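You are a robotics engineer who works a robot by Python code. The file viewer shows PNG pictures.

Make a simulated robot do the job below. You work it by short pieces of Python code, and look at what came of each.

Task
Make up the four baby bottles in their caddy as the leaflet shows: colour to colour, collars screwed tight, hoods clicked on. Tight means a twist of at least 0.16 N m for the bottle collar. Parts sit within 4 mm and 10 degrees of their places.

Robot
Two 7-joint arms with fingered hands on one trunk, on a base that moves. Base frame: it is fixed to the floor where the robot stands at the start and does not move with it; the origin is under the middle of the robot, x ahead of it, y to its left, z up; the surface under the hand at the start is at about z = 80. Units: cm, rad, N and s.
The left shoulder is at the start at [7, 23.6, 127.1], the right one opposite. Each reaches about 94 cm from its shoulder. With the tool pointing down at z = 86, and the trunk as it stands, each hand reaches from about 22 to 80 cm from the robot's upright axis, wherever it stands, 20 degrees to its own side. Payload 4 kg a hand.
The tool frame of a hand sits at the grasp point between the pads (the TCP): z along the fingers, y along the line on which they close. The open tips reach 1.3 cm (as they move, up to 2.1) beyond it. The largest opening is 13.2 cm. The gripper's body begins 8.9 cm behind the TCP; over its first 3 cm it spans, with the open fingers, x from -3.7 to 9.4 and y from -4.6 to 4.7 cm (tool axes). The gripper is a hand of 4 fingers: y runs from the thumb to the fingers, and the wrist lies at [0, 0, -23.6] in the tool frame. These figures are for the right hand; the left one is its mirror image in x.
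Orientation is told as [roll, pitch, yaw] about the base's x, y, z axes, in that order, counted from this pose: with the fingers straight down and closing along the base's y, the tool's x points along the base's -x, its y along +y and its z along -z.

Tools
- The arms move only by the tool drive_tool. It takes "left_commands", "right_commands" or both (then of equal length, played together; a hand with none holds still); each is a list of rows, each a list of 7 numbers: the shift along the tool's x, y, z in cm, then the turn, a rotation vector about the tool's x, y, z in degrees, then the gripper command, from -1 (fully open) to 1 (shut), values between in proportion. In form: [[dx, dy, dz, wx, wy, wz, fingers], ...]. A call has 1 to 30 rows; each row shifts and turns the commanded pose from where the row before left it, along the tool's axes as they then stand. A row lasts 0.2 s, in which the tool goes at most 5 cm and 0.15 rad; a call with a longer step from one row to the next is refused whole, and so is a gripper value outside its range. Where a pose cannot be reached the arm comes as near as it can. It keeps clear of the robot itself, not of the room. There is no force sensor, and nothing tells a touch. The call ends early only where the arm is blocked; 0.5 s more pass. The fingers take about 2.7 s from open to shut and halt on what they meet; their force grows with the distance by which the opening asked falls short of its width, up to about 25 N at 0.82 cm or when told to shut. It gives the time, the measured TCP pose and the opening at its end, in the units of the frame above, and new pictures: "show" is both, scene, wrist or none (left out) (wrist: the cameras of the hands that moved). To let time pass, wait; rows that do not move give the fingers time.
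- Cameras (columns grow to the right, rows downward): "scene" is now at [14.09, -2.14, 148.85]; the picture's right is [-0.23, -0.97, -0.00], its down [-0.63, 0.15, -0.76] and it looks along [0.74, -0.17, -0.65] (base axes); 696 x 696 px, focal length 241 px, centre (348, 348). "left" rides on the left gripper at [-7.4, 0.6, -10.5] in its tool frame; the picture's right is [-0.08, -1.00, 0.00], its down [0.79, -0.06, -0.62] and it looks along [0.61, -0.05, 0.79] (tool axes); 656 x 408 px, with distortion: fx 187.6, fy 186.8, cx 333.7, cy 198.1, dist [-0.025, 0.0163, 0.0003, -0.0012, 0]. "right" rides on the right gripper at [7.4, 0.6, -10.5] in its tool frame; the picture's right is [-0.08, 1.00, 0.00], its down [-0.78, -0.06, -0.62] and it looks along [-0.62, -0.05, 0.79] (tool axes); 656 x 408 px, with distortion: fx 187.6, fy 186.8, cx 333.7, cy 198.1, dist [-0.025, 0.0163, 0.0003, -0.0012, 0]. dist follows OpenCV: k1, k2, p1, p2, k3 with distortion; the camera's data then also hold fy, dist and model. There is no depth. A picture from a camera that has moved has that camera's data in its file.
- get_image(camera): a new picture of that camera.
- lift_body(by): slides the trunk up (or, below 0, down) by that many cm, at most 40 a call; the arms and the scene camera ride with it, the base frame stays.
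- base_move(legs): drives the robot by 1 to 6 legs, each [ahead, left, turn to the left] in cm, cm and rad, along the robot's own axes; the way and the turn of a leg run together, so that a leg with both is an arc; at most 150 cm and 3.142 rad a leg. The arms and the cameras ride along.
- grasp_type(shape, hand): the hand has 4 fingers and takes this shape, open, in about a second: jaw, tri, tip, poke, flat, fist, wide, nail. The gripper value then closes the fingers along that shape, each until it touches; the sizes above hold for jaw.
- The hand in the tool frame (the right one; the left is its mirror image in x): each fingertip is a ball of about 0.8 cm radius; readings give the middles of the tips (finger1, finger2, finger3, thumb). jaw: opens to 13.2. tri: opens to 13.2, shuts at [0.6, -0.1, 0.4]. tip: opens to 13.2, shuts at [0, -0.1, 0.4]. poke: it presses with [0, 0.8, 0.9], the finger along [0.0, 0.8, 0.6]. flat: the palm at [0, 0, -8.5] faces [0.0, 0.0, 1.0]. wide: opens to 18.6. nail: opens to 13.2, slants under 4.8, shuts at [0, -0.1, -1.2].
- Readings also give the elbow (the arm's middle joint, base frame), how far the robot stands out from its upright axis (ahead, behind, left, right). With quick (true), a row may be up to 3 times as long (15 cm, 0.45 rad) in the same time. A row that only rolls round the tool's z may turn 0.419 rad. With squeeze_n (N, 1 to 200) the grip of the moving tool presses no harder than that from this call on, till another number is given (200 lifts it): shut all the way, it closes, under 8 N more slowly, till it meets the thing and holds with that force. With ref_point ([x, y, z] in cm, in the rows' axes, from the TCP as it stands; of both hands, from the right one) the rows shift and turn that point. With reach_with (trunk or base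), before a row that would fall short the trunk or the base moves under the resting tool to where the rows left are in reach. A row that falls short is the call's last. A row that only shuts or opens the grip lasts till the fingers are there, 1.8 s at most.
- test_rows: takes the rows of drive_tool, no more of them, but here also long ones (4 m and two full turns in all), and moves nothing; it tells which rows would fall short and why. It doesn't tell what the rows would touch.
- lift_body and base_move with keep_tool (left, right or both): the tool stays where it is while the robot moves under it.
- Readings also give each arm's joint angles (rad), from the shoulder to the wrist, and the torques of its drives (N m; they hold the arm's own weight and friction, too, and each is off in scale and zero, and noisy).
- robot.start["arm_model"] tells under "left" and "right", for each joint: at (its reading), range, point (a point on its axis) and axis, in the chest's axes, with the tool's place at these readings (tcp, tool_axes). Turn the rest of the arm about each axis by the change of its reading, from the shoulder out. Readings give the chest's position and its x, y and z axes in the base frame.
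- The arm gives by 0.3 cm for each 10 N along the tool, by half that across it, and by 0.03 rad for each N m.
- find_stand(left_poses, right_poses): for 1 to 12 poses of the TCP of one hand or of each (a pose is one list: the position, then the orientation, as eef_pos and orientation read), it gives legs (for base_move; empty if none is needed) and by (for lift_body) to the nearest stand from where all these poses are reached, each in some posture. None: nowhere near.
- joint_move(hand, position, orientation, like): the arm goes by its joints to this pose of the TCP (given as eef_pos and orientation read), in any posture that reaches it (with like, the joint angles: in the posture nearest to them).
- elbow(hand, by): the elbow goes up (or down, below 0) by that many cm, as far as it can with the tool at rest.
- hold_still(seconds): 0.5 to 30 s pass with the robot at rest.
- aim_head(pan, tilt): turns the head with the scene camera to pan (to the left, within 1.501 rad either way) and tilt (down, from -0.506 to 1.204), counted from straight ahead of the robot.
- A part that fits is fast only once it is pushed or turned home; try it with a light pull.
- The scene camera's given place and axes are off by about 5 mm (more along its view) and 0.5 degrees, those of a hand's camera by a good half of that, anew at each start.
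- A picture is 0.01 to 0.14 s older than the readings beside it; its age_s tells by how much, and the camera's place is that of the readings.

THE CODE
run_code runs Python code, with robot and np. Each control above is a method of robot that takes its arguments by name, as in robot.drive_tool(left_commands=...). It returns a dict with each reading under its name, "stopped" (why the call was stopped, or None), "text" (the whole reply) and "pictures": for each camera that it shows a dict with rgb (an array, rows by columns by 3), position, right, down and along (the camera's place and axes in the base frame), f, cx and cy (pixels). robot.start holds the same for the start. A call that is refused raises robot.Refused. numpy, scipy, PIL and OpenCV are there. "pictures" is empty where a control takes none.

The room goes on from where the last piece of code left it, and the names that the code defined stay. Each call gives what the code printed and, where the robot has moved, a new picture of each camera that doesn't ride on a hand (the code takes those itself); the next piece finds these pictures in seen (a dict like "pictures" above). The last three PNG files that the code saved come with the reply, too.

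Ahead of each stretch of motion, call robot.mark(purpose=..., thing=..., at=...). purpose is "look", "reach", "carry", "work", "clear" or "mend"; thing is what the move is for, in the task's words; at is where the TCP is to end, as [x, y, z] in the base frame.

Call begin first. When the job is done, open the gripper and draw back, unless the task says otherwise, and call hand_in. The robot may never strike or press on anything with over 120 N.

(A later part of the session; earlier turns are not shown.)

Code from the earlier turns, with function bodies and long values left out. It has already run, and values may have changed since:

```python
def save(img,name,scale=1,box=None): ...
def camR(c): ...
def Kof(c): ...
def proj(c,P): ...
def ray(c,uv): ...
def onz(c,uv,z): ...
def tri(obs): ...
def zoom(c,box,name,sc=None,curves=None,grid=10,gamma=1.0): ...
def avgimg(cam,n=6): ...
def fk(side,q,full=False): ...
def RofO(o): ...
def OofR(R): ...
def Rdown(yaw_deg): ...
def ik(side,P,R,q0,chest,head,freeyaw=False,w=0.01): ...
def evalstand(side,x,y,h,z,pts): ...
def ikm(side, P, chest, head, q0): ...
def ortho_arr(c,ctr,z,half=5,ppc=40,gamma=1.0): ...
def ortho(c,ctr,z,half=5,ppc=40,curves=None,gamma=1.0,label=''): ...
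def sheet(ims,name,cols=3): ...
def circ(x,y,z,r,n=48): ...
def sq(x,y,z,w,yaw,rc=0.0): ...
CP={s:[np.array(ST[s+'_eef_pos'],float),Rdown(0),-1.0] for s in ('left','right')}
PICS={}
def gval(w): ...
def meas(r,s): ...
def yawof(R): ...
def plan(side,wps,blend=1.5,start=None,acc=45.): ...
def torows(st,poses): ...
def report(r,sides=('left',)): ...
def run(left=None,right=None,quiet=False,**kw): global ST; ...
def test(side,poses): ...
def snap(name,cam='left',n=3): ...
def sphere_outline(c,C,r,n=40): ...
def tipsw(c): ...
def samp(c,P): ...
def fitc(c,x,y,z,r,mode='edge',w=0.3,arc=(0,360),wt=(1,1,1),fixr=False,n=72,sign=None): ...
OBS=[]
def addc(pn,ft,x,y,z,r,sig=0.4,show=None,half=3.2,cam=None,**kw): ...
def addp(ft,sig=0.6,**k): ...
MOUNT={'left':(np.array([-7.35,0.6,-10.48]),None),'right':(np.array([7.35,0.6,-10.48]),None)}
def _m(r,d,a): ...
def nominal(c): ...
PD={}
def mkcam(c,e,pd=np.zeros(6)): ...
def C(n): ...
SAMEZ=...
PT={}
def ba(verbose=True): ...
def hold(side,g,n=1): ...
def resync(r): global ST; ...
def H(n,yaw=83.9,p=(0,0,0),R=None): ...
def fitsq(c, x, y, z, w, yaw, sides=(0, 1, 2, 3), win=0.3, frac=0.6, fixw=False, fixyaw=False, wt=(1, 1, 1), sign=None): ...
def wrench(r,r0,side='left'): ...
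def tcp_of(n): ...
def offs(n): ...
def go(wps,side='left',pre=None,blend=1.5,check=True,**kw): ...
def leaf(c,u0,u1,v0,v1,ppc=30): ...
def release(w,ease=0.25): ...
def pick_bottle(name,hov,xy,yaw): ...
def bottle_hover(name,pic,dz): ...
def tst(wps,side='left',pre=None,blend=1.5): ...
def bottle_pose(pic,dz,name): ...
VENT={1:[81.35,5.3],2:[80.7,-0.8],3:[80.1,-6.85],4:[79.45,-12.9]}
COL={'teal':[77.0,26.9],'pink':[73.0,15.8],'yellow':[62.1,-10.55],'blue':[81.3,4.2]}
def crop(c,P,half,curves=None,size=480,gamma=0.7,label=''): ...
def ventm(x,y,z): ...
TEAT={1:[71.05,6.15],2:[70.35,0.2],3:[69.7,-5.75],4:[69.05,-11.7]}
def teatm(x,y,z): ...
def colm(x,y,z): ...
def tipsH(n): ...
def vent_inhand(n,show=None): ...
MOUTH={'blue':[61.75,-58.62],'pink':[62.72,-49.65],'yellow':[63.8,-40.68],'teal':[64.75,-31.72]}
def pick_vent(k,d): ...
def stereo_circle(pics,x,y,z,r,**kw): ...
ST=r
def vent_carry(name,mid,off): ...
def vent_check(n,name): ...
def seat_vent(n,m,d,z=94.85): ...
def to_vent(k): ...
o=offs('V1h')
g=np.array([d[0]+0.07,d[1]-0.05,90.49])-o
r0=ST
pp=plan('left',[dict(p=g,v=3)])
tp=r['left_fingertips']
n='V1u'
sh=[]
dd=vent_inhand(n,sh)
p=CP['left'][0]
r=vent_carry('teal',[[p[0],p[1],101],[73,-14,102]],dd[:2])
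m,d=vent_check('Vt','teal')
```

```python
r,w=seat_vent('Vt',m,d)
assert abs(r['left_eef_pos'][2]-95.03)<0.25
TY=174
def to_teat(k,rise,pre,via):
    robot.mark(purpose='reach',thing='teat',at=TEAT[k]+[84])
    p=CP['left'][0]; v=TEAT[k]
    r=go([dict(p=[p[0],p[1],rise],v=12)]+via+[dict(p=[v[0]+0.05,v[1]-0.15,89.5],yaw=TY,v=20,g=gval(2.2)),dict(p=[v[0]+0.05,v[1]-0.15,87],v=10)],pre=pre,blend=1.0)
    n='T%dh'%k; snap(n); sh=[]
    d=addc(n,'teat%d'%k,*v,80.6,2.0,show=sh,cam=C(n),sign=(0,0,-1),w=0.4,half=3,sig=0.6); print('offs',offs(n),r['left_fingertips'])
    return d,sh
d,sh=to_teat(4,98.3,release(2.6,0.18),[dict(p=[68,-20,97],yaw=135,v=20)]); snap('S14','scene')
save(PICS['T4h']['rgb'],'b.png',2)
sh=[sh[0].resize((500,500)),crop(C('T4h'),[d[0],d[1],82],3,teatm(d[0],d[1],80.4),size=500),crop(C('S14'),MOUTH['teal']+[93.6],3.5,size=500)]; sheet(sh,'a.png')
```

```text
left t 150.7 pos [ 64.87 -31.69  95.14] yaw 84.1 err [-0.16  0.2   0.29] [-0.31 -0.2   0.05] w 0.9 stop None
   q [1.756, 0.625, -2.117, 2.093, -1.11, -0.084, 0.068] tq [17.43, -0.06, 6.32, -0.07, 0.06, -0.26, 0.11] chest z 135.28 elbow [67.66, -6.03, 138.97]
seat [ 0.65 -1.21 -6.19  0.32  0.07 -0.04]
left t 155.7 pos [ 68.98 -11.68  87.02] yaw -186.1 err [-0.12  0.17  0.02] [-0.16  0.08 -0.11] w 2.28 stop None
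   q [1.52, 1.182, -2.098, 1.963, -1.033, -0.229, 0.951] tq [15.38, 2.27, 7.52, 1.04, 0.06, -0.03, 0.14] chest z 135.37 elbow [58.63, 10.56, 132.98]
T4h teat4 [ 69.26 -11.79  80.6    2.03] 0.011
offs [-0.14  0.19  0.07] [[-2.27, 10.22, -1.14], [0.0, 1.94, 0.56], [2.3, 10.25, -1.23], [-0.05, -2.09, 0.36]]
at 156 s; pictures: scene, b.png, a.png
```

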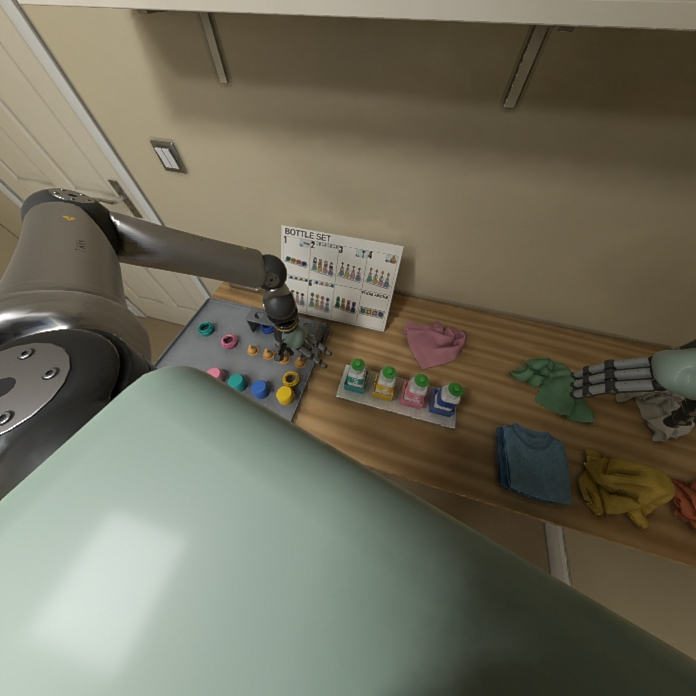

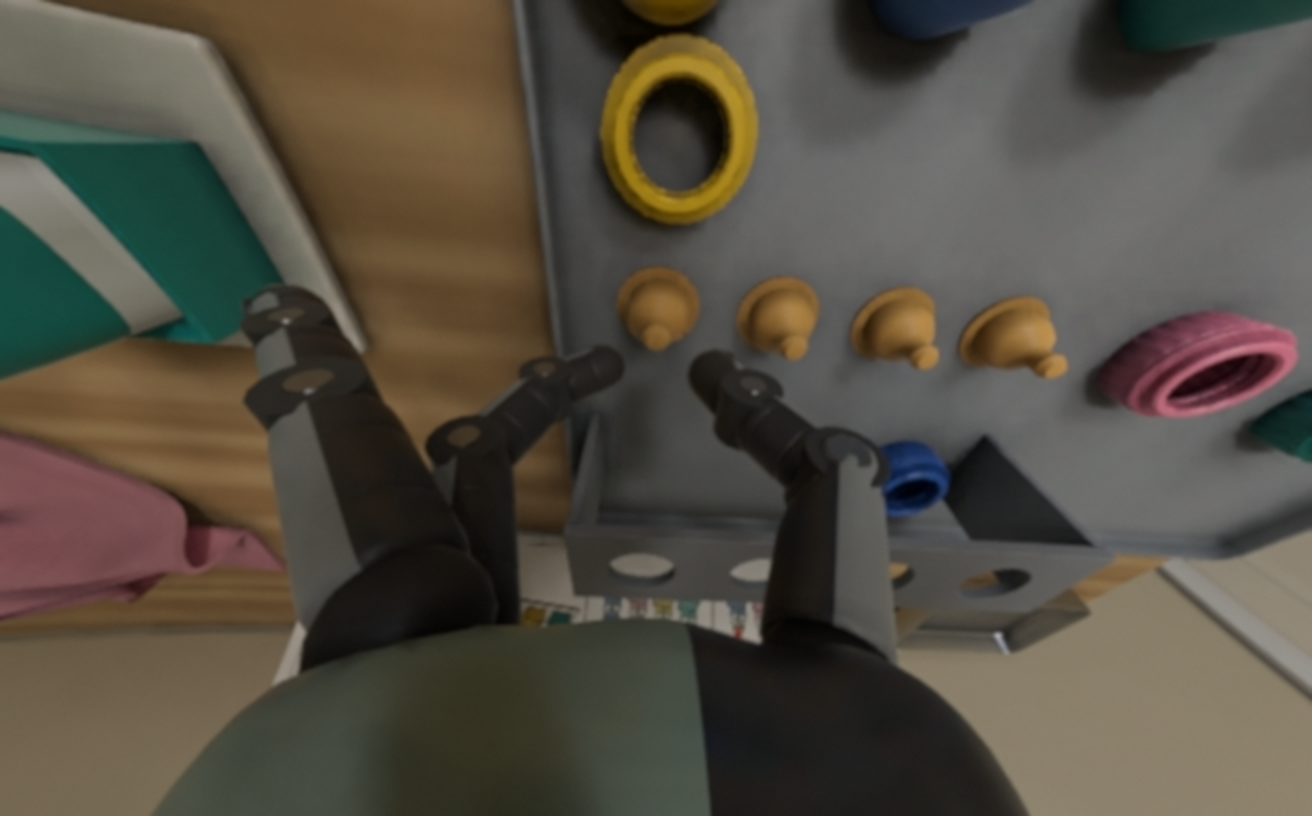

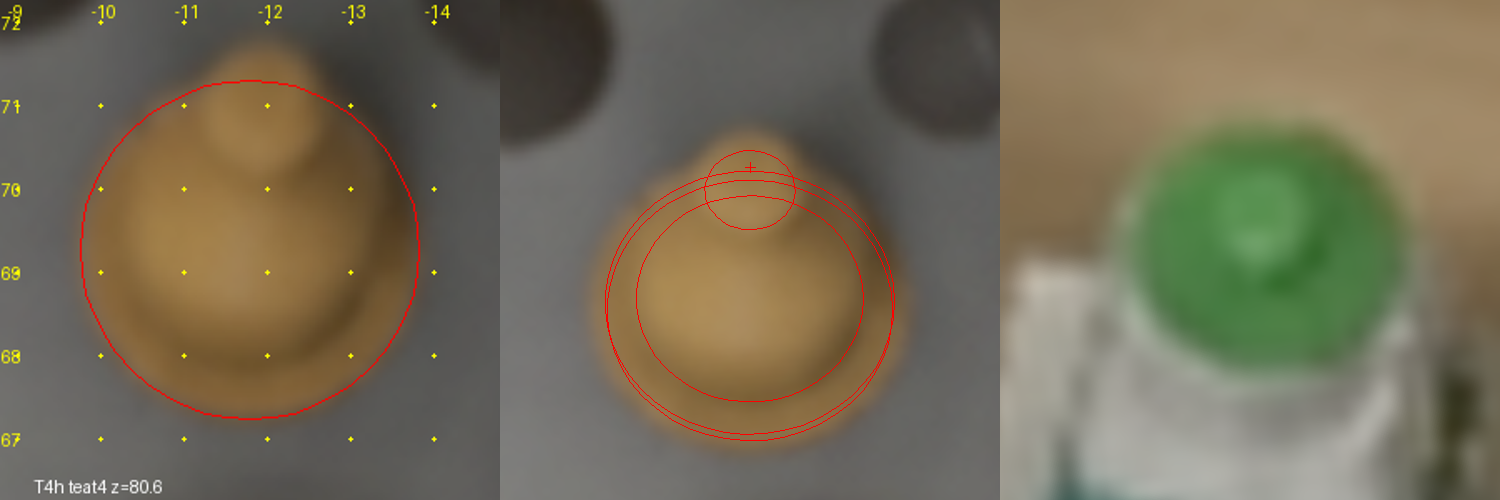

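```python
sh=[]
for pn,ks in (('T4h',(1,2,3)),('N0',(1,2,3,4)),('V4h',(3,4)),('L12',(1,2,3)),('L15',(1,4))):
    for k in ks: addc(pn,'teat%d'%k,*TEAT[k],80.6,2.02,show=sh,cam=C(pn),sign=(0,0,-1),w=0.35,half=3,sig=0.6)
addc('T4h','ycollar0',*COL['yellow'],82.85,1.68,show=sh,cam=C('T4h'),sign=(1,0,0),w=0.2,half=3,sig=0.7)
addc('V4h','ycollar0',*COL['yellow'],82.85,1.68,show=sh,cam=C('V4h'),sign=(1,0,0),w=0.2,half=3,sig=0.7)
OBS[:]=[o for o in OBS if not (o[0]=='V2h')]
SAMEZ.append(['teat1','teat2','teat3','teat4'])
import io,contextlib
buf=io.StringIO()
with contextlib.redirect_stdout(buf): ba()
print('\n'.join(l for l in buf.getvalue().split('\n') if any(s in l for s in ('teat','left','right','scene','collar','big','vent'))))
for k in TEAT: TEAT[k]=list(PT['teat%d'%k][:2])
def teatm(x,y,z): return [circ(x,y,z,2.0),circ(x,y,z+0.25,2.0),circ(x,y,z+0.3,1.5)]
c=C('T4h')
sheet([crop(c,TEAT[k]+[82.3],2.6,teatm(*TEAT[k],80.4)+[sphere_outline(c,np.array(TEAT[k]+[83.7]),0.58)],size=500) for k in (1,2,4)],'a.png')
```

```text
T4h teat1 [71.2   6.12 80.6   2.04] 0.012
T4h teat2 [70.56  0.16 80.6   2.04] 0.013
T4h teat3 [69.92 -5.81 80.6   2.04] 0.011
N0 teat1 [70.94  6.13 80.6   2.02] 0.010
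N0 teat2 [70.25  0.18 80.6   2.01] 0.021
N0 teat3 [69.59 -5.78 80.6   2.02] 0.023
N0 teat4 [ 68.94 -11.74  80.6    2.04] 0.025
V4h teat3 [69.73 -5.74 80.6   2.02] 0.010
V4h teat4 [ 69.06 -11.69  80.6    2.02] 0.011
L12 teat1 [70.93  6.16 80.6   2.04] 0.021
L12 teat2 [70.26  0.23 80.6   2.02] 0.020
L12 teat3 [69.6  -5.73 80.6   2.02] 0.025
L15 teat1 [70.93  6.15 80.6   2.04] 0.020
L15 teat4 [ 68.92 -11.69  80.6    2.02] 0.026
T4h ycollar0 [ 62.2  -10.63  82.85   1.63] 0.033
V4h ycollar0 [ 62.08 -10.57  82.85   1.69] 0.029
left [ 0.43  0.02 -0.48] [ 0.05 -0.11 -0.08] +- [0.05 0.14 0.17] [0.11 0.1  0.09]
right [-0.21 -0.23  0.24] [ 0.19  0.11 -0.23] +- [0.15 0.17 0.18] [0.21 0.16 0.14]
scene [ 0.02 -0.06  1.  ] [ 0.21 -0.32  0.09] +- [0.31 0.32 0.27] [0.24 0.2  0.15]
   pink collar0 [72.85 15.45 82.89] [0.07 0.06 0.22]
   teal collar0 [76.82 26.41 82.89] [0.08 0.06 0.22]
   teat1 [71.03  6.16 80.63] [0.06 0.06 0.22]
   teat2 [70.39  0.21 80.64] [0.06 0.07 0.22]
   teat3 [69.75 -5.75 80.64] [0.06 0.06 0.22]
   teat4 [ 69.1  -11.7   80.64] [0.06 0.06 0.22]
   teat4 tip [ 69.09 -11.75  83.9 ] [0.13 0.3  0.56]
   vent1 [81.05  5.05 89.  ] [0.07 0.07 0.22]
   vent2 [80.32 -0.89 89.  ] [0.08 0.08 0.22]
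   vent3 [79.68 -6.83 89.01] [0.05 0.05 0.22]
   vent4 [ 79.01 -12.78  89.01] [0.06 0.06 0.22]
   ycollar0 [ 62.1  -10.59  82.89] [0.05 0.05 0.22]
big []
at 156 s; pictures: a.png
```

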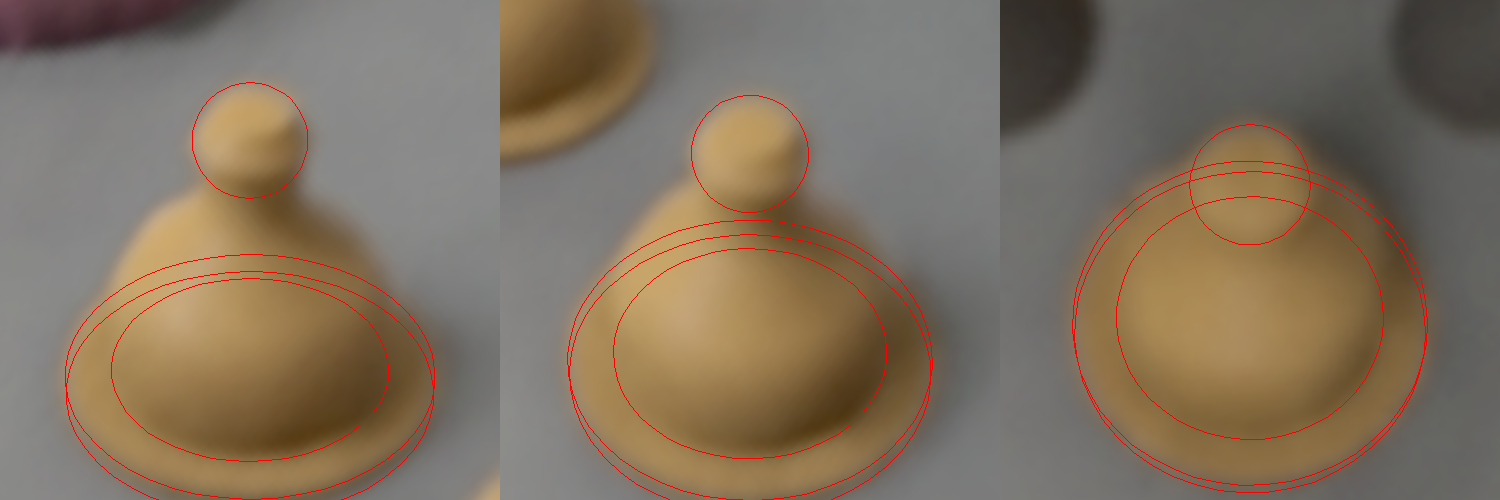

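```python
def tcp_of(n):
    c=PICS[n]; C(n); k=mkcam(c,np.zeros(6),PD.get(n,np.zeros(6))); mp,mR=MOUNT[c['cam']]; Rt=camR(k).T@mR; return k['position']-Rt@mp
def teat_inhand(n,zf,show=None):
    h=H(n,TY); d,e=fitc(h,0,0,zf,2.02,sign=(0,0,-1),arc=(100,250),fixr=True,w=0.5,n=40)
    if show is not None: show.append(ortho(h,(0,0),zf,3.2,75,curves=[circ(*d),sphere_outline(h,np.array([d[0],d[1],zf+3.05]),0.55)],gamma=0.6))
    print('flange in hand',d,e); return d
def pick_teat(k):
    n='T%dh'%k; d,e=fitc(C(n),*TEAT[k],80.62,2.02,sign=(0,0,-1),w=0.35); o=offs(n); o[2]=(o[2]-0.03)/2
    g=np.array([d[0],d[1]+0.07,83.87])-o; r0=ST; print('grasp',g)
    pp=plan('left',[dict(p=g,v=5,g=gval(1.9))])
    r=run(left=pp+[(pp[-1][0],pp[-1][1],1.0)]*3,squeeze_n=4); tp=r['left_fingertips']; print(tp,wrench(r,r0))
    snap('T%dg'%k); zf=80.62-tcp_of('T%dg'%k)[2]; sh=[]; teat_inhand('T%dg'%k,zf,sh)
    robot.mark(purpose='carry',thing='teat',at=[g[0],g[1],88])
    r=go([dict(p=g+[0,0,0.4],v=2),dict(p=g+[0,0,3.0],v=6)],blend=0); print(r['left_fingertips'])
    snap('T%du'%k); dd=teat_inhand('T%du'%k,zf,sh); sheet(sh,'a.png'); return dd
dd=pick_teat(4)
```

```text
grasp [ 69.35 -11.86  83.87]
left t 158.4 pos [ 69.32 -11.58  83.64] yaw -186.1 err [-0.03  0.28 -0.23] [-0.29 -0.03 -0.11] w 0.7 stop None
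   q [1.442, 1.136, -2.107, 1.883, -0.949, -0.243, 0.911] tq [15.42, 2.92, 6.93, 1.14, 0.0, -0.08, 0.16] chest z 135.37 elbow [59.02, 9.43, 131.56]
[[-2.28, 9.22, -0.36], [0.01, 1.23, 0.48], [2.35, 9.23, -0.4], [0.01, -1.24, 0.36]] [-0.84  0.91 -0.27 -0.2  -0.24  0.02]
flange in hand [-0.08  0.13 -3.1   2.02] 0.00043339768525751943
left t 159.6 pos [ 69.4  -11.7   86.79] yaw -186.1 err [ 0.05  0.16 -0.08] [-0.29 -0.03 -0.11] w 0.69 stop None
   q [1.499, 1.178, -2.073, 1.946, -1.037, -0.227, 0.939] tq [15.28, 1.52, 7.55, 1.22, -0.1, -0.04, 0.22] chest z 135.37 elbow [58.73, 10.44, 132.61]
[[-2.35, 8.92, -0.22], [0.03, 1.19, 0.61], [2.31, 9.09, -0.14], [0.01, -1.24, 0.36]]
flange in hand [-0.1   0.14 -3.1   2.02] 0.011797844245396982
at 160 s; pictures: scene, a.png
```

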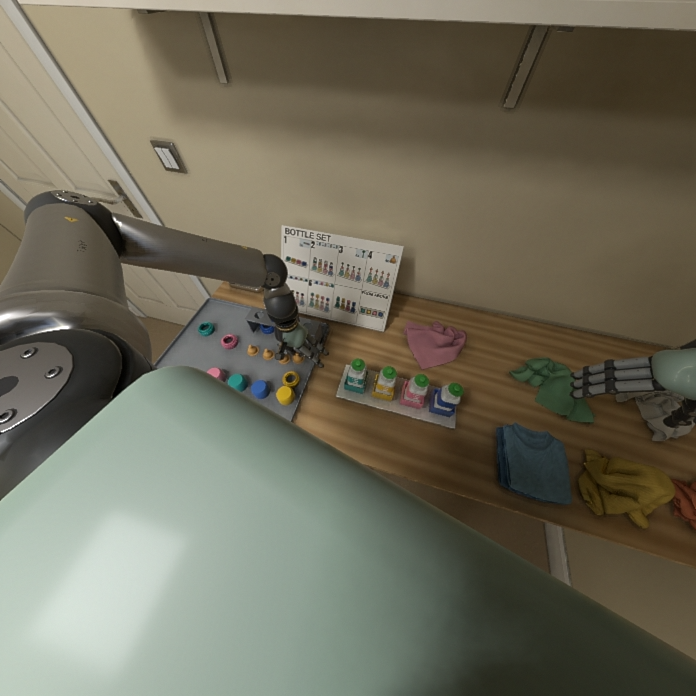

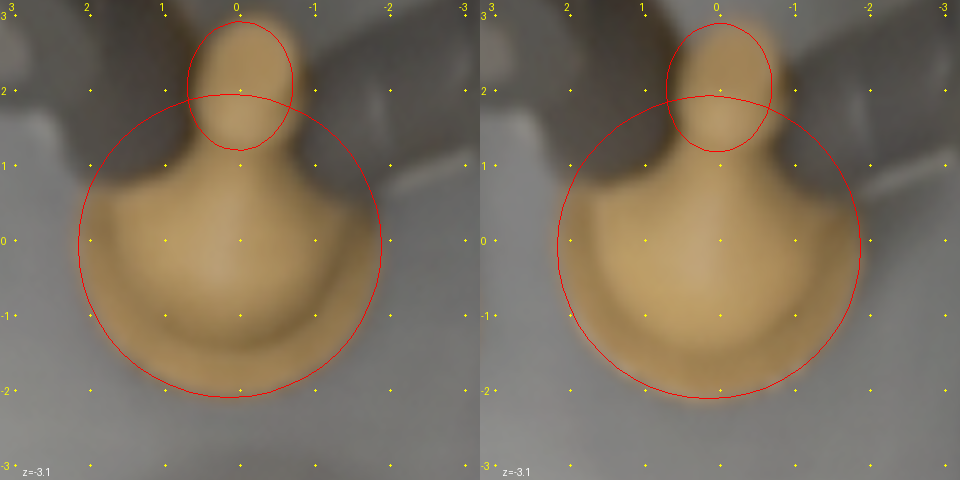

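```python
MOUTH.update(teal=[64.75,-31.8],yellow=[63.72,-40.7],pink=[62.72,-49.6],blue=[61.75,-58.65])
def teat_carry(name,dd,mid,top=100.3):
    m=np.array(MOUTH[name])-dd[:2]-[-0.07,0.17]; p=CP['left'][0]
    robot.mark(purpose='carry',thing='teat',at=[m[0],m[1],97])
    return go([dict(p=q,v=18) for q in mid]+[dict(p=[m[0],m[1],top],v=18),dict(p=[m[0],m[1],98.5],v=8)],blend=0.8)
def teat_check(n,name,dd):
    snap(n); c=C(n); t=tcp_of(n); print('tcp',t,'offs',offs(n))
    m,e=fitc(c,*MOUTH[name],93.62,2.0,sign=(0,1,0),arc=(105,245),fixr=True,w=0.45,n=40)
    d,e2=fitc(c,t[0]+dd[0],t[1]+dd[1],t[2]+dd[2],2.02,sign=(0,-1,0),arc=(115,235),fixr=True,w=0.4,n=40)
    print('vent',m,e,'flange',d,e2,'diff',(m-d)[:2])
    sheet([ortho(c,m[:2],93.62,3.2,70,curves=[circ(*m)],gamma=0.6),ortho(c,m[:2],d[2],3.2,70,curves=[circ(*d),sphere_outline(c,d[:3]+[0,0,3.05],0.55)],gamma=0.6)],'a.png')
    return m,d
p=CP['left'][0]
r=teat_carry('teal',dd,[[p[0],p[1],92],[67.5,-19,99]])
m,d=teat_check('Tt','teal',dd)
```

```text
left t 162.4 pos [ 64.96 -32.1   98.41] yaw -186.1 err [ 0.04  0.01 -0.09] [-0.18 -0.04 -0.11] w 0.68 stop None
   q [1.782, 0.651, -2.014, 2.131, -1.213, -0.026, 1.665] tq [19.29, -0.15, 8.19, -0.35, 0.04, -0.17, 0.18] chest z 135.07 elbow [66.85, -5.27, 139.92]
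tcp [ 64.88 -32.01  98.48] offs [-0.04  0.1  -0.02]
vent [ 64.85 -31.83  93.62   2.  ] 0.011477725386189519 flange [ 64.75 -31.88  95.37   2.02] 0.012308020584115065 diff [0.1  0.04]
at 162 s; pictures: scene, a.png
```

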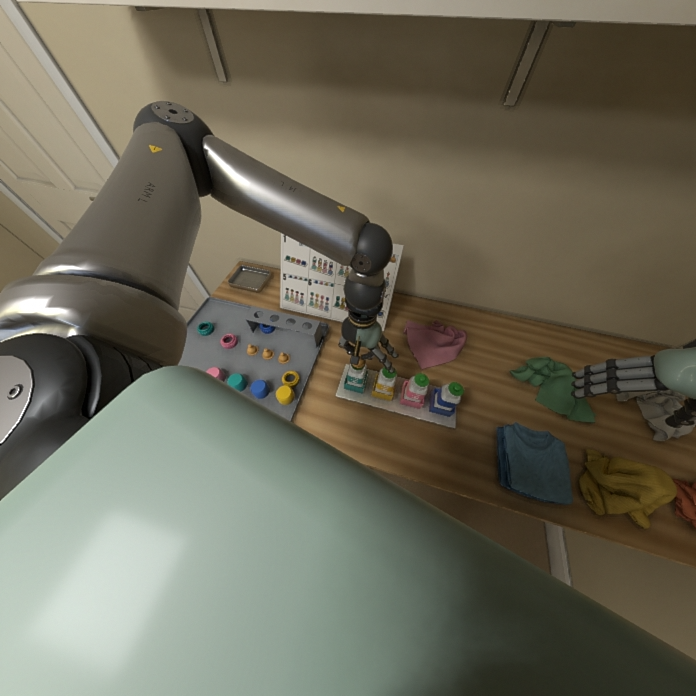

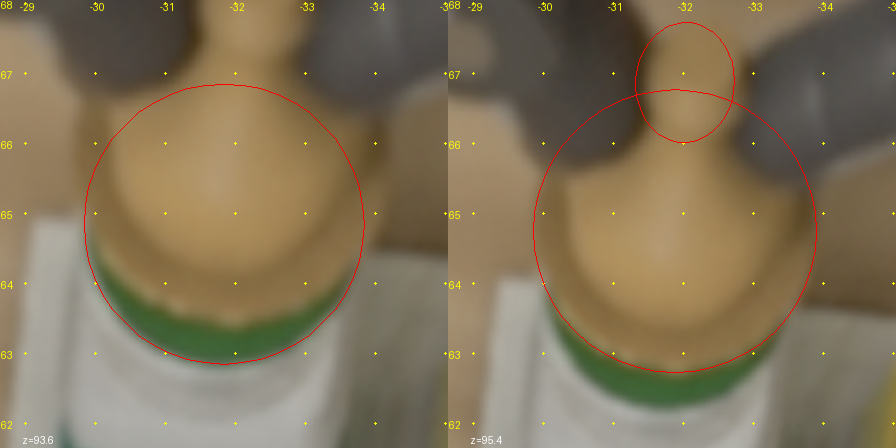

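```python
def seat_teat(n,m,d,dd):
    p=CP['left'][0]+np.r_[(m-d)[:2],0]; r0=ST
    z=93.65-dd[2]+0.22-0.1
    r=go([dict(p=[p[0],p[1],z],v=2.5)]); w=wrench(r,r0); print('seat',z,w,r['left_fingertips'])
    snap(n+'2'); c=C(n+'2'); t=tcp_of(n+'2')
    d2,e2=fitc(c,m[0],m[1],93.87,2.02,sign=(0,-1,0),arc=(115,235),fixr=True,w=0.4,n=40); print(t,d2)
    sheet([crop(c,[m[0],m[1],94.5],3,size=500),ortho(c,m[:2],93.87,3.2,78,curves=[circ(*d2)],gamma=0.6)],'a.png')
    return r,w
r,w=seat_teat('Tt',m,d,dd)
```

```text
left t 163.5 pos [ 65.13 -31.87  96.88] yaw -186.1 err [0.11 0.2  0.01] [-0.18 -0.04 -0.11] w 0.68 stop None
   q [1.77, 0.644, -2.047, 2.115, -1.182, -0.049, 1.651] tq [19.39, 0.49, 7.94, -0.02, 0.11, -0.24, 0.09] chest z 134.83 elbow [67.41, -5.54, 139.37]
seat 96.87231776071235 [-0.3   1.08 -0.35 -0.4  -0.11 -0.09] [[-2.35, 8.92, -0.22], [0.03, 1.19, 0.61], [2.31, 9.09, -0.14], [0.01, -1.24, 0.36]]
[ 65.   -31.98  96.96] [ 64.95 -31.89  93.87   2.02]
at 163 s; pictures: scene, a.png
```

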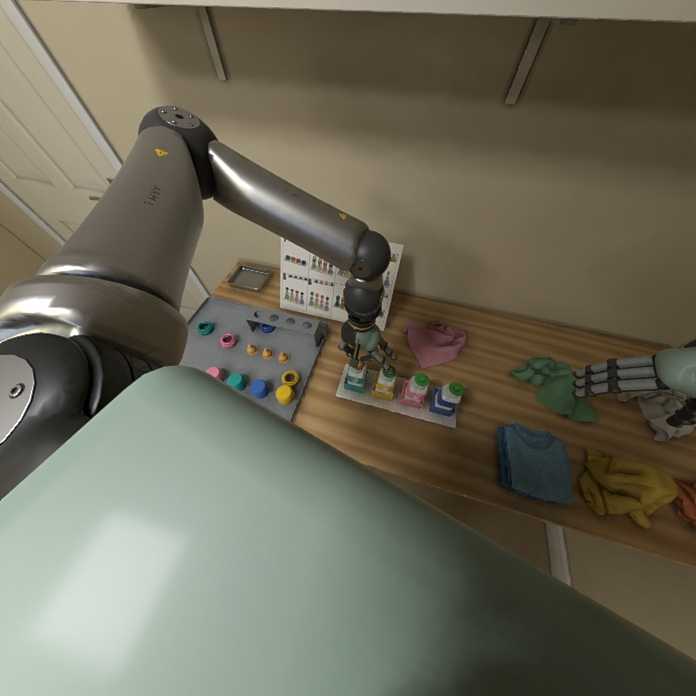

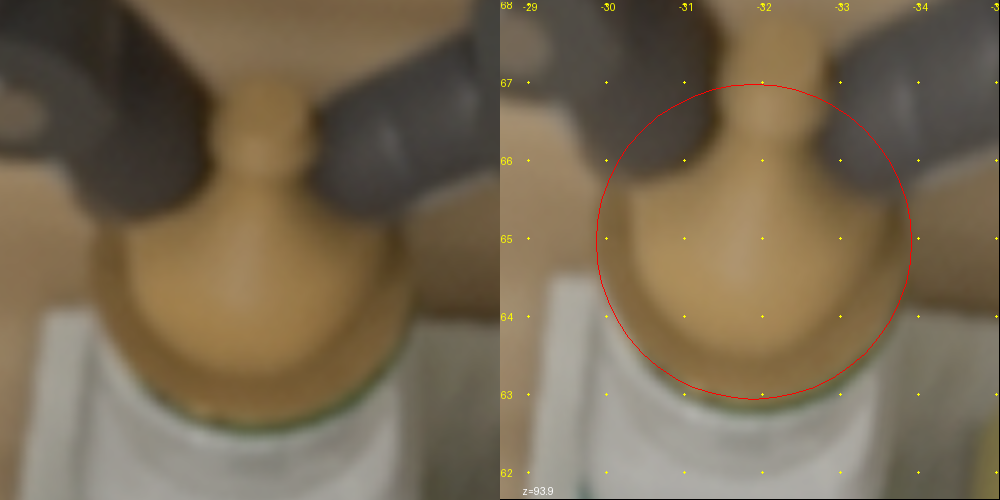

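```python
r0=ST
r=go([dict(p=CP['left'][0]-[0.03,0,0.17],v=2)]); print(wrench(r,r0),r['left_fingertips'])
```

```text
left t 163.9 pos [ 65.12 -31.89  96.83] yaw -186.1 err [0.13 0.18 0.13] [-0.29 -0.03 -0.11] w 0.68 stop None
   q [1.766, 0.644, -2.047, 2.115, -1.18, -0.052, 1.649] tq [17.97, 0.6, 7.3, 0.46, 0.13, -0.19, 0.13] chest z 134.86 elbow [67.29, -5.51, 139.12]
[-1.26  0.33 -2.54 -0.1  -0.23  0.04] [[-2.35, 8.92, -0.22], [0.05, 1.17, 0.47], [2.31, 9.09, -0.14], [0.01, -1.24, 0.36]]
at 164 s; pictures: scene
```

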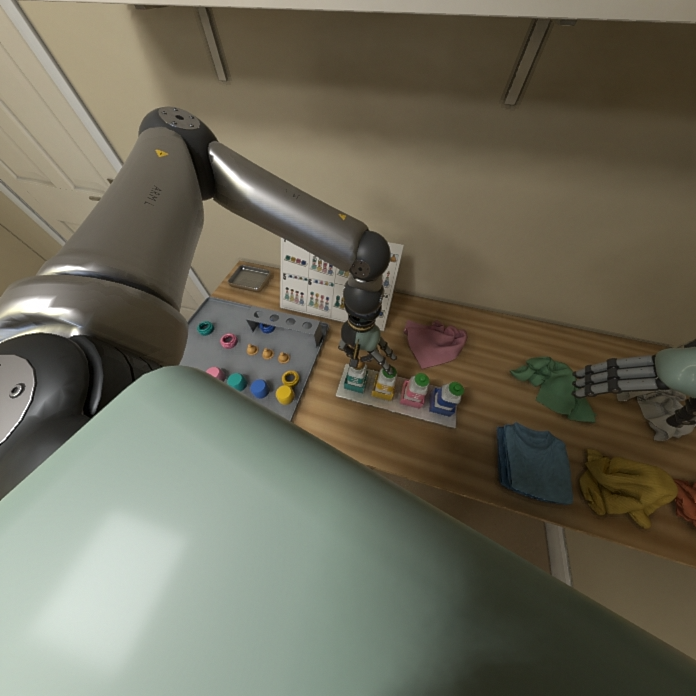

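```python
d,sh=to_teat(3,100.5,release(2.4,0.08),[dict(p=[68,-19,99.5],v=20)]); snap('S15','scene')
sheet([sh[0].resize((500,500)),crop(C('T3h'),MOUTH['teal']+[94.5],3.5,size=500),crop(C('S15'),MOUTH['teal']+[94.5],3.5,size=500)],'b.png')
dd=pick_teat(3)
```

```text
left t 168.7 pos [69.74 -5.71 86.67] yaw -186.1 err [-0.06  0.19 -0.33] [-0.29 -0.03 -0.11] w 2.08 stop None
   q [1.571, 1.311, -2.154, 1.916, -1.011, -0.188, 0.778] tq [12.87, 0.91, 7.7, 1.16, -0.05, -0.11, 0.21] chest z 135.04 elbow [55.25, 13.36, 133.37]
T3h teat3 [69.82 -5.79 80.6   2.02] 0.013
offs [-0.13  0.12 -0.22] [[-2.35, 10.24, -1.16], [0.01, 1.93, 0.44], [2.32, 10.28, -1.21], [-0.01, -2.12, 0.36]]
grasp [69.94 -5.84 83.99]
left t 171.3 pos [69.94 -5.86 83.91] yaw -186.1 err [-0.   -0.02 -0.08] [-0.18 -0.04 -0.11] w 0.52 stop None
   q [1.496, 1.262, -2.164, 1.852, -0.927, -0.194, 0.757] tq [14.07, 2.27, 7.3, 1.49, 0.05, -0.1, 0.2] chest z 135.04 elbow [56.23, 12.39, 132.37]
[[-2.33, 9.28, -0.41], [-0.03, 1.12, 0.6], [2.36, 9.29, -0.49], [-0.04, -1.29, 0.41]] [-1.47  1.44  1.73 -0.52 -0.48 -0.01]
flange in hand [-0.03  0.07 -3.28  2.02] 0.0003835256469517656
left t 172.5 pos [69.96 -5.86 86.82] yaw -186.1 err [ 0.02 -0.02 -0.17] [-0.29 -0.03 -0.11] w 0.51 stop None
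   q [1.553, 1.311, -2.128, 1.909, -1.018, -0.187, 0.773] tq [13.19, 0.71, 7.7, 0.86, -0.08, -0.05, 0.23] chest z 135.04 elbow [55.12, 13.84, 133.11]
[[-2.33, 8.94, -0.27], [-0.03, 1.12, 0.6], [2.3, 8.86, -0.12], [-0.04, -1.29, 0.41]]
flange in hand [-0.06  0.1  -3.28  2.02] 0.010253171411819029
at 172 s; pictures: scene, b.png, a.png
```

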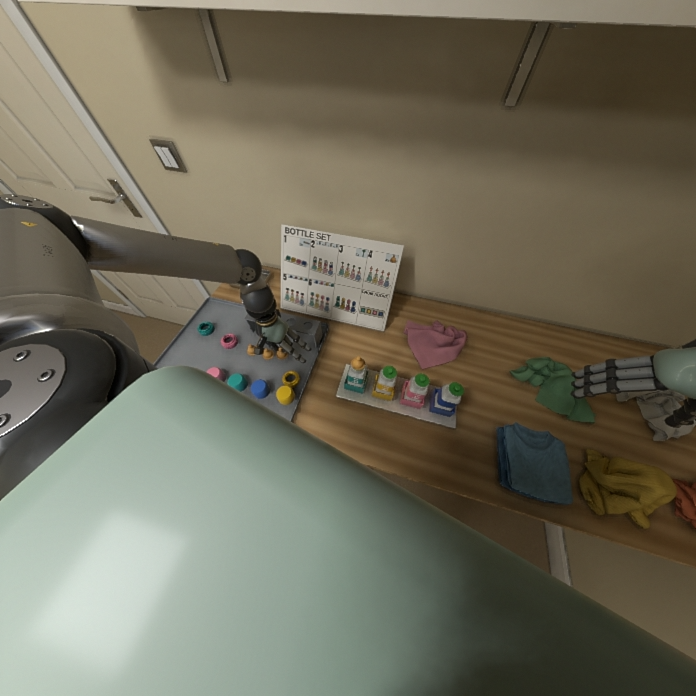

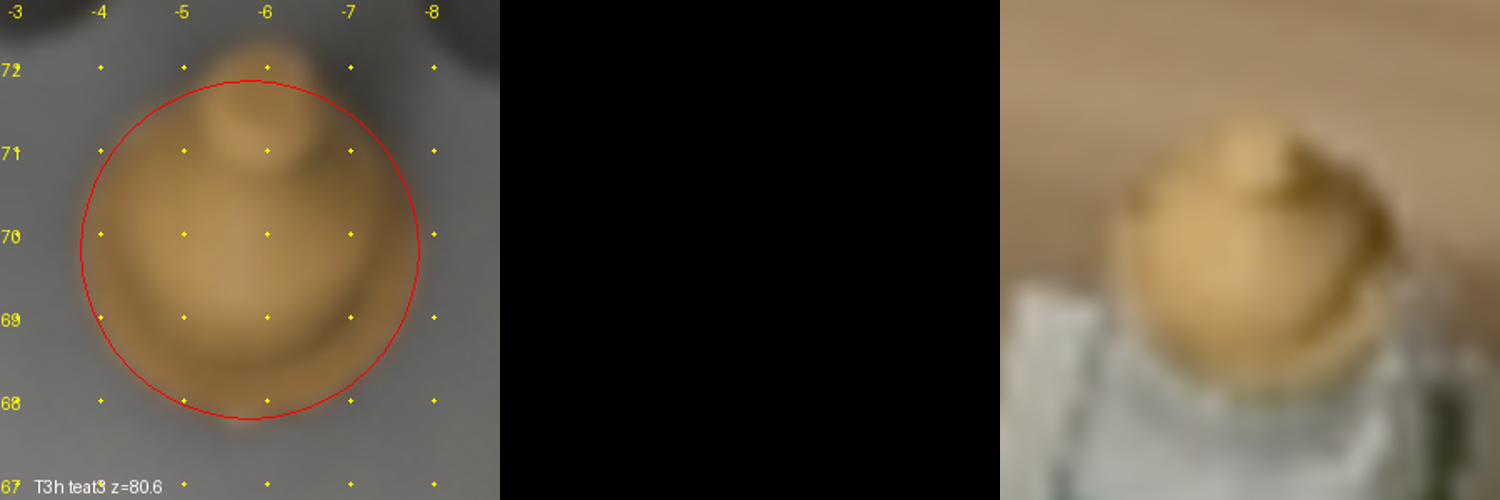

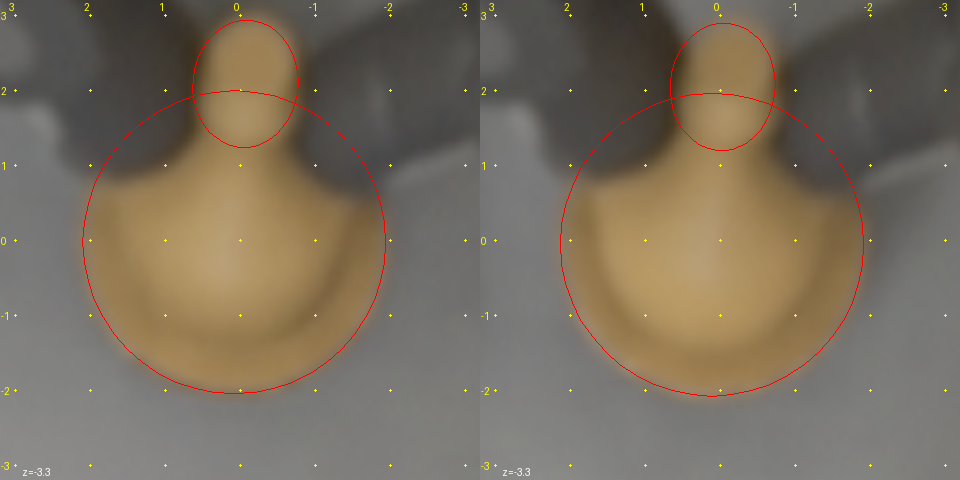

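```python
p=CP['left'][0]
r=teat_carry('yellow',dd,[[p[0],p[1],91],[69.5,-18,100],[67,-28,102.5]],top=102.5)
m,d=teat_check('Ty','yellow',dd)
```

```text
left t 177.0 pos [ 63.72 -40.91  98.62] yaw -186.2 err [-0.13  0.06  0.12] [-0.3  -0.08 -0.16] w 0.52 stop None
   q [1.782, 0.389, -1.993, 1.984, -1.178, 0.038, 1.791] tq [21.18, 1.53, 8.18, -0.81, 0.0, -0.09, 0.14] chest z 134.9 elbow [67.86, -14.6, 140.41]
tcp [ 63.73 -40.87  98.59] offs [-0.12  0.11  0.09]
vent [ 63.8  -40.83  93.62   2.  ] 0.012916496102700847 flange [ 63.66 -40.79  95.3    2.02] 0.0219348043748 diff [ 0.14 -0.03]
at 177 s; pictures: scene, a.png
```

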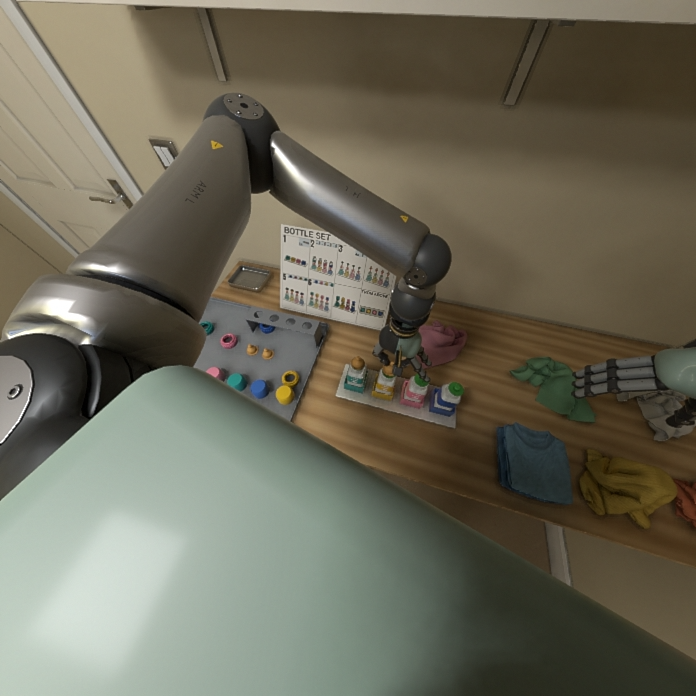

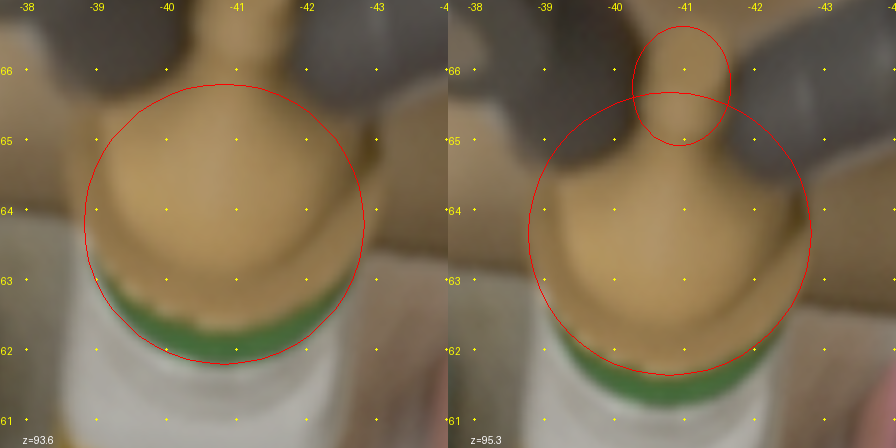

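```python
def seat_teat(n,m,d,dd):
    p=CP['left'][0]+np.r_[(m-d)[:2]*0.85,0]; r0=ST
    z=93.65-dd[2]-0.1
    r=go([dict(p=[p[0],p[1],z],v=2.5)]); w=wrench(r,r0); print('seat',z,w,r['left_fingertips'])
    snap(n+'2'); c=C(n+'2'); t=tcp_of(n+'2')
    d2,e2=fitc(c,m[0],m[1],93.87,2.02,sign=(0,-1,0),arc=(115,235),fixr=True,w=0.4,n=40); print(t,d2)
    sheet([crop(c,[m[0],m[1],94.5],3,size=450),crop(c,[m[0]+0.9,m[1]+9,94.5],3,size=450)],'a.png')
    return r,w
r,w=seat_teat('Ty',m,d,dd)
```

```text
left t 178.1 pos [ 63.93 -40.86  97.01] yaw -186.1 err [-0.04  0.14  0.18] [-0.3  -0.08 -0.05] w 0.52 stop None
   q [1.749, 0.382, -2.007, 1.962, -1.162, 0.01, 1.773] tq [21.17, 0.96, 8.21, -0.43, 0.12, -0.21, 0.18] chest z 134.9 elbow [68.23, -14.9, 139.6]
seat 96.83350994310808 [-1.18 -0.42 -0.41  0.01 -0.36  0.04] [[-2.33, 8.94, -0.27], [-0.03, 1.12, 0.6], [2.3, 8.86, -0.12], [-0.04, -1.29, 0.41]]
[ 63.89 -40.87  97.  ] [ 63.84 -40.89  93.87   2.02]
at 178 s; pictures: scene, a.png
```

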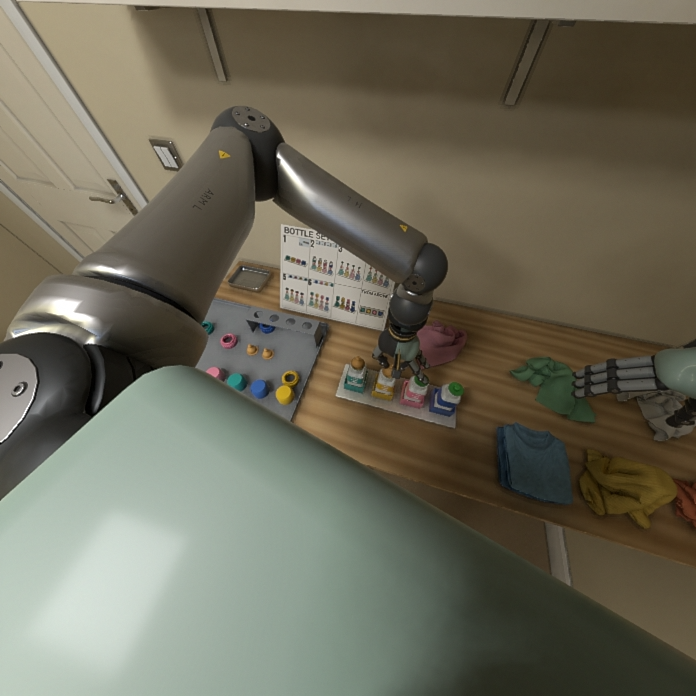

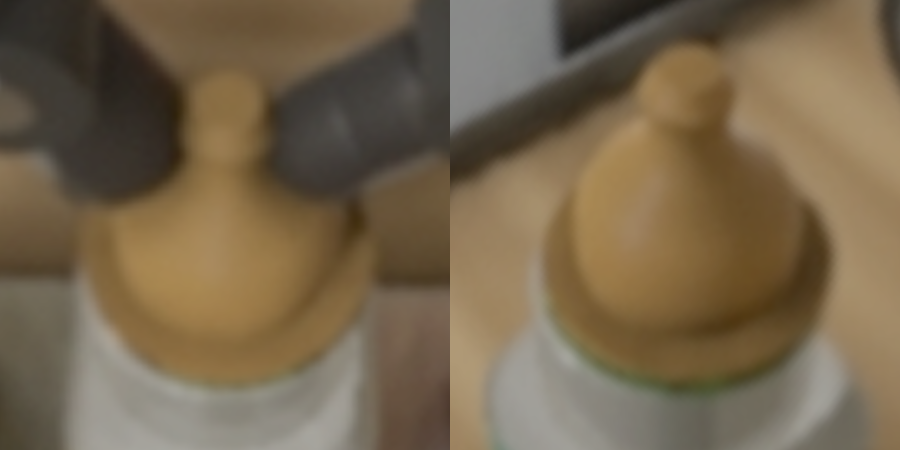

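```python
d,sh=to_teat(2,100.8,release(2.4,-0.07),[dict(p=[67,-28,100.8],v=20),dict(p=[69,-17,99.5],v=20)]); snap('S16','scene')
sheet([sh[0].resize((400,400)),crop(C('S16'),MOUTH['yellow']+[94.5],3.5,size=400)],'b.png')
dd=pick_teat(2)
```

```text
left t 183.7 pos [70.48  0.28 86.74] yaw -186.1 err [ 0.04  0.22 -0.26] [-0.35 -0.08 -0.11] w 2.36 stop None
   q [1.557, 1.426, -2.128, 1.829, -1.009, -0.138, 0.59] tq [11.23, 1.02, 7.89, 0.94, -0.06, -0.19, 0.21] chest z 134.98 elbow [51.77, 16.16, 133.56]
T2h teat2 [70.45  0.12 80.6   2.03] 0.012
offs [-0.07  0.14 -0.26] [[-2.31, 10.14, -0.99], [-0.02, 1.96, 0.49], [2.3, 10.24, -1.22], [-0.05, -1.97, 0.35]]
grasp [70.52  0.05 84.02]
left t 186.4 pos [70.59  0.18 83.99] yaw -186.1 err [ 0.07  0.13 -0.03] [-0.35 -0.08 -0.11] w 0.77 stop None
   q [1.487, 1.375, -2.145, 1.773, -0.918, -0.136, 0.583] tq [12.41, 2.6, 7.16, 0.72, 0.04, -0.02, 0.13] chest z 134.98 elbow [53.12, 14.85, 132.6]
[[-2.26, 9.19, -0.4], [-0.03, 1.16, 0.49], [2.29, 8.98, -0.27], [0.04, -1.31, 0.47]] [-0.76  2.21  0.42 -0.78 -0.26 -0.08]
flange in hand [-0.02  0.05 -3.34  2.02] 0.0010559705424340038
left t 187.8 pos [70.7   0.14 86.94] yaw -186.1 err [ 0.18  0.09 -0.08] [-0.35 -0.08 -0.11] w 0.77 stop None
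   q [1.538, 1.424, -2.101, 1.827, -1.016, -0.138, 0.592] tq [11.9, 1.98, 7.98, 0.58, -0.06, -0.06, 0.14] chest z 134.97 elbow [51.97, 15.74, 133.23]
[[-2.31, 8.88, -0.15], [-0.03, 1.16, 0.49], [2.29, 8.98, -0.27], [0.04, -1.31, 0.47]]
flange in hand [-0.03  0.05 -3.34  2.02] 0.0014476759060695343
at 188 s; pictures: scene, b.png, a.png
```

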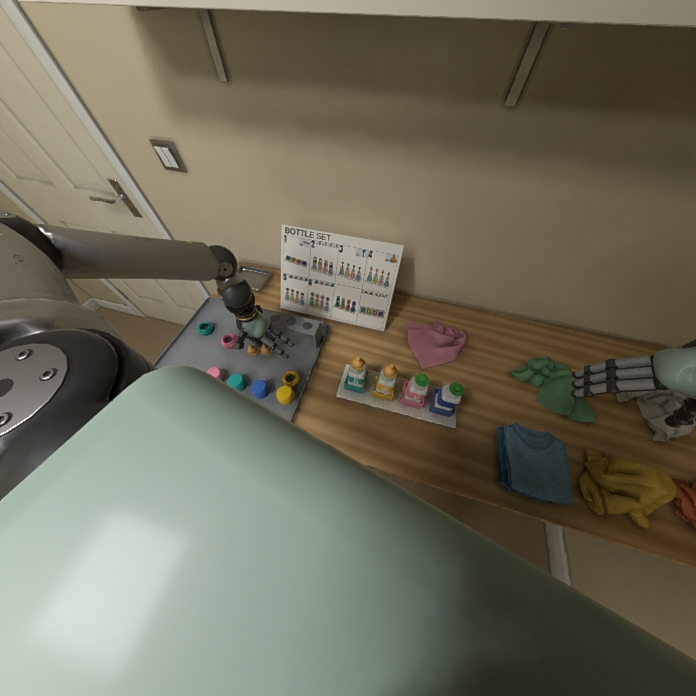

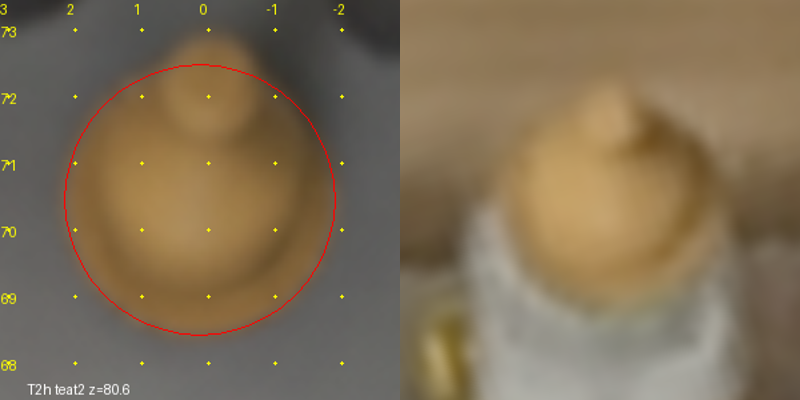

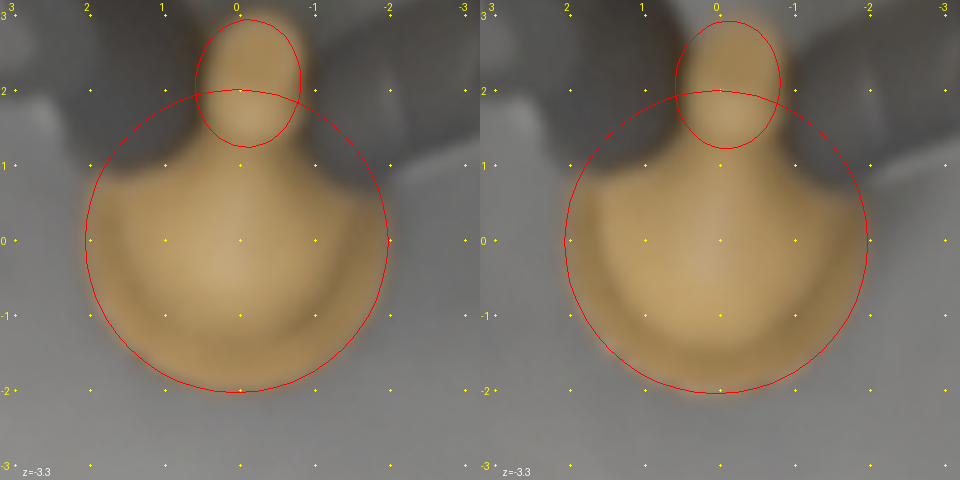

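```python
p=CP['left'][0]
r=teat_carry('pink',dd,[[p[0],p[1],90],[70,-17,99.5],[67,-28,102.6]],top=102.6)
m,d=teat_check('Tp','pink',dd)
```

```text
left t 192.8 pos [ 62.88 -49.77  98.68] yaw -186.1 err [0.06 0.05 0.18] [-0.23  0.02 -0.05] w 0.77 stop None
   q [1.773, 0.133, -1.979, 1.756, -1.157, 0.122, 1.834] tq [22.57, 2.57, 8.25, -0.92, 0.05, -0.2, 0.15] chest z 135.16 elbow [66.72, -23.61, 140.79]
tcp [ 62.77 -49.88  98.67] offs [-0.05 -0.06  0.17]
vent [ 62.84 -49.7   93.62   2.  ] 0.010437682919800517 flange [ 62.74 -49.83  95.33   2.02] 0.011906185437190686 diff [0.1  0.13]
at 193 s; pictures: scene, a.png
```

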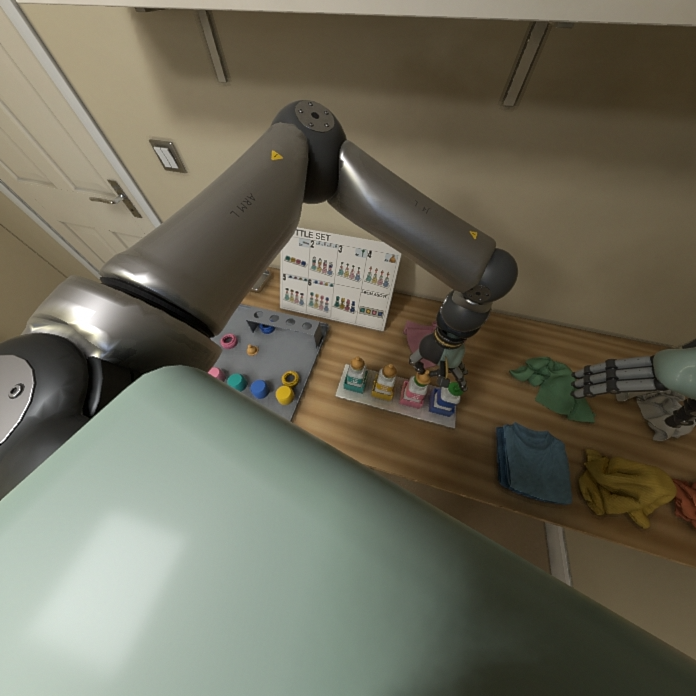

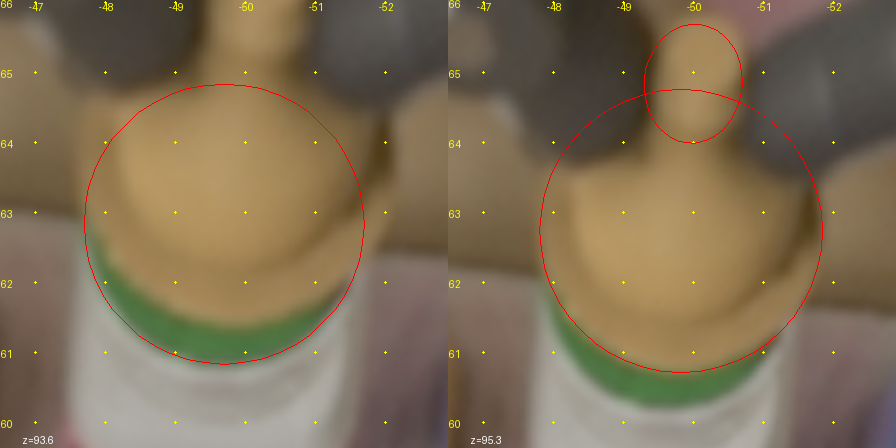

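```python
m2=m+[-0.08,0.06,0,0]; dd2=dd+[0,0,0.1,0]
r,w=seat_teat('Tp',m2,d,dd2)
```

```text
left t 193.9 pos [ 62.88 -49.63  96.99] yaw -186.1 err [0.04 0.03 0.2 ] [-0.24 -0.09 -0.05] w 0.77 stop None
   q [1.742, 0.131, -1.997, 1.744, -1.141, 0.093, 1.824] tq [20.45, 2.27, 7.71, -0.82, 0.19, -0.29, 0.23] chest z 135.17 elbow [66.6, -23.36, 139.47]
seat 96.79492015990138 [-0.48 -0.82 -3.92  0.06 -0.15  0.08] [[-2.31, 8.88, -0.15], [-0.03, 1.16, 0.49], [2.29, 8.98, -0.27], [-0.02, -1.29, 0.29]]
[ 62.83 -49.61  97.04] [ 62.8  -49.63  93.87   2.02]
at 194 s; pictures: scene, a.png
```

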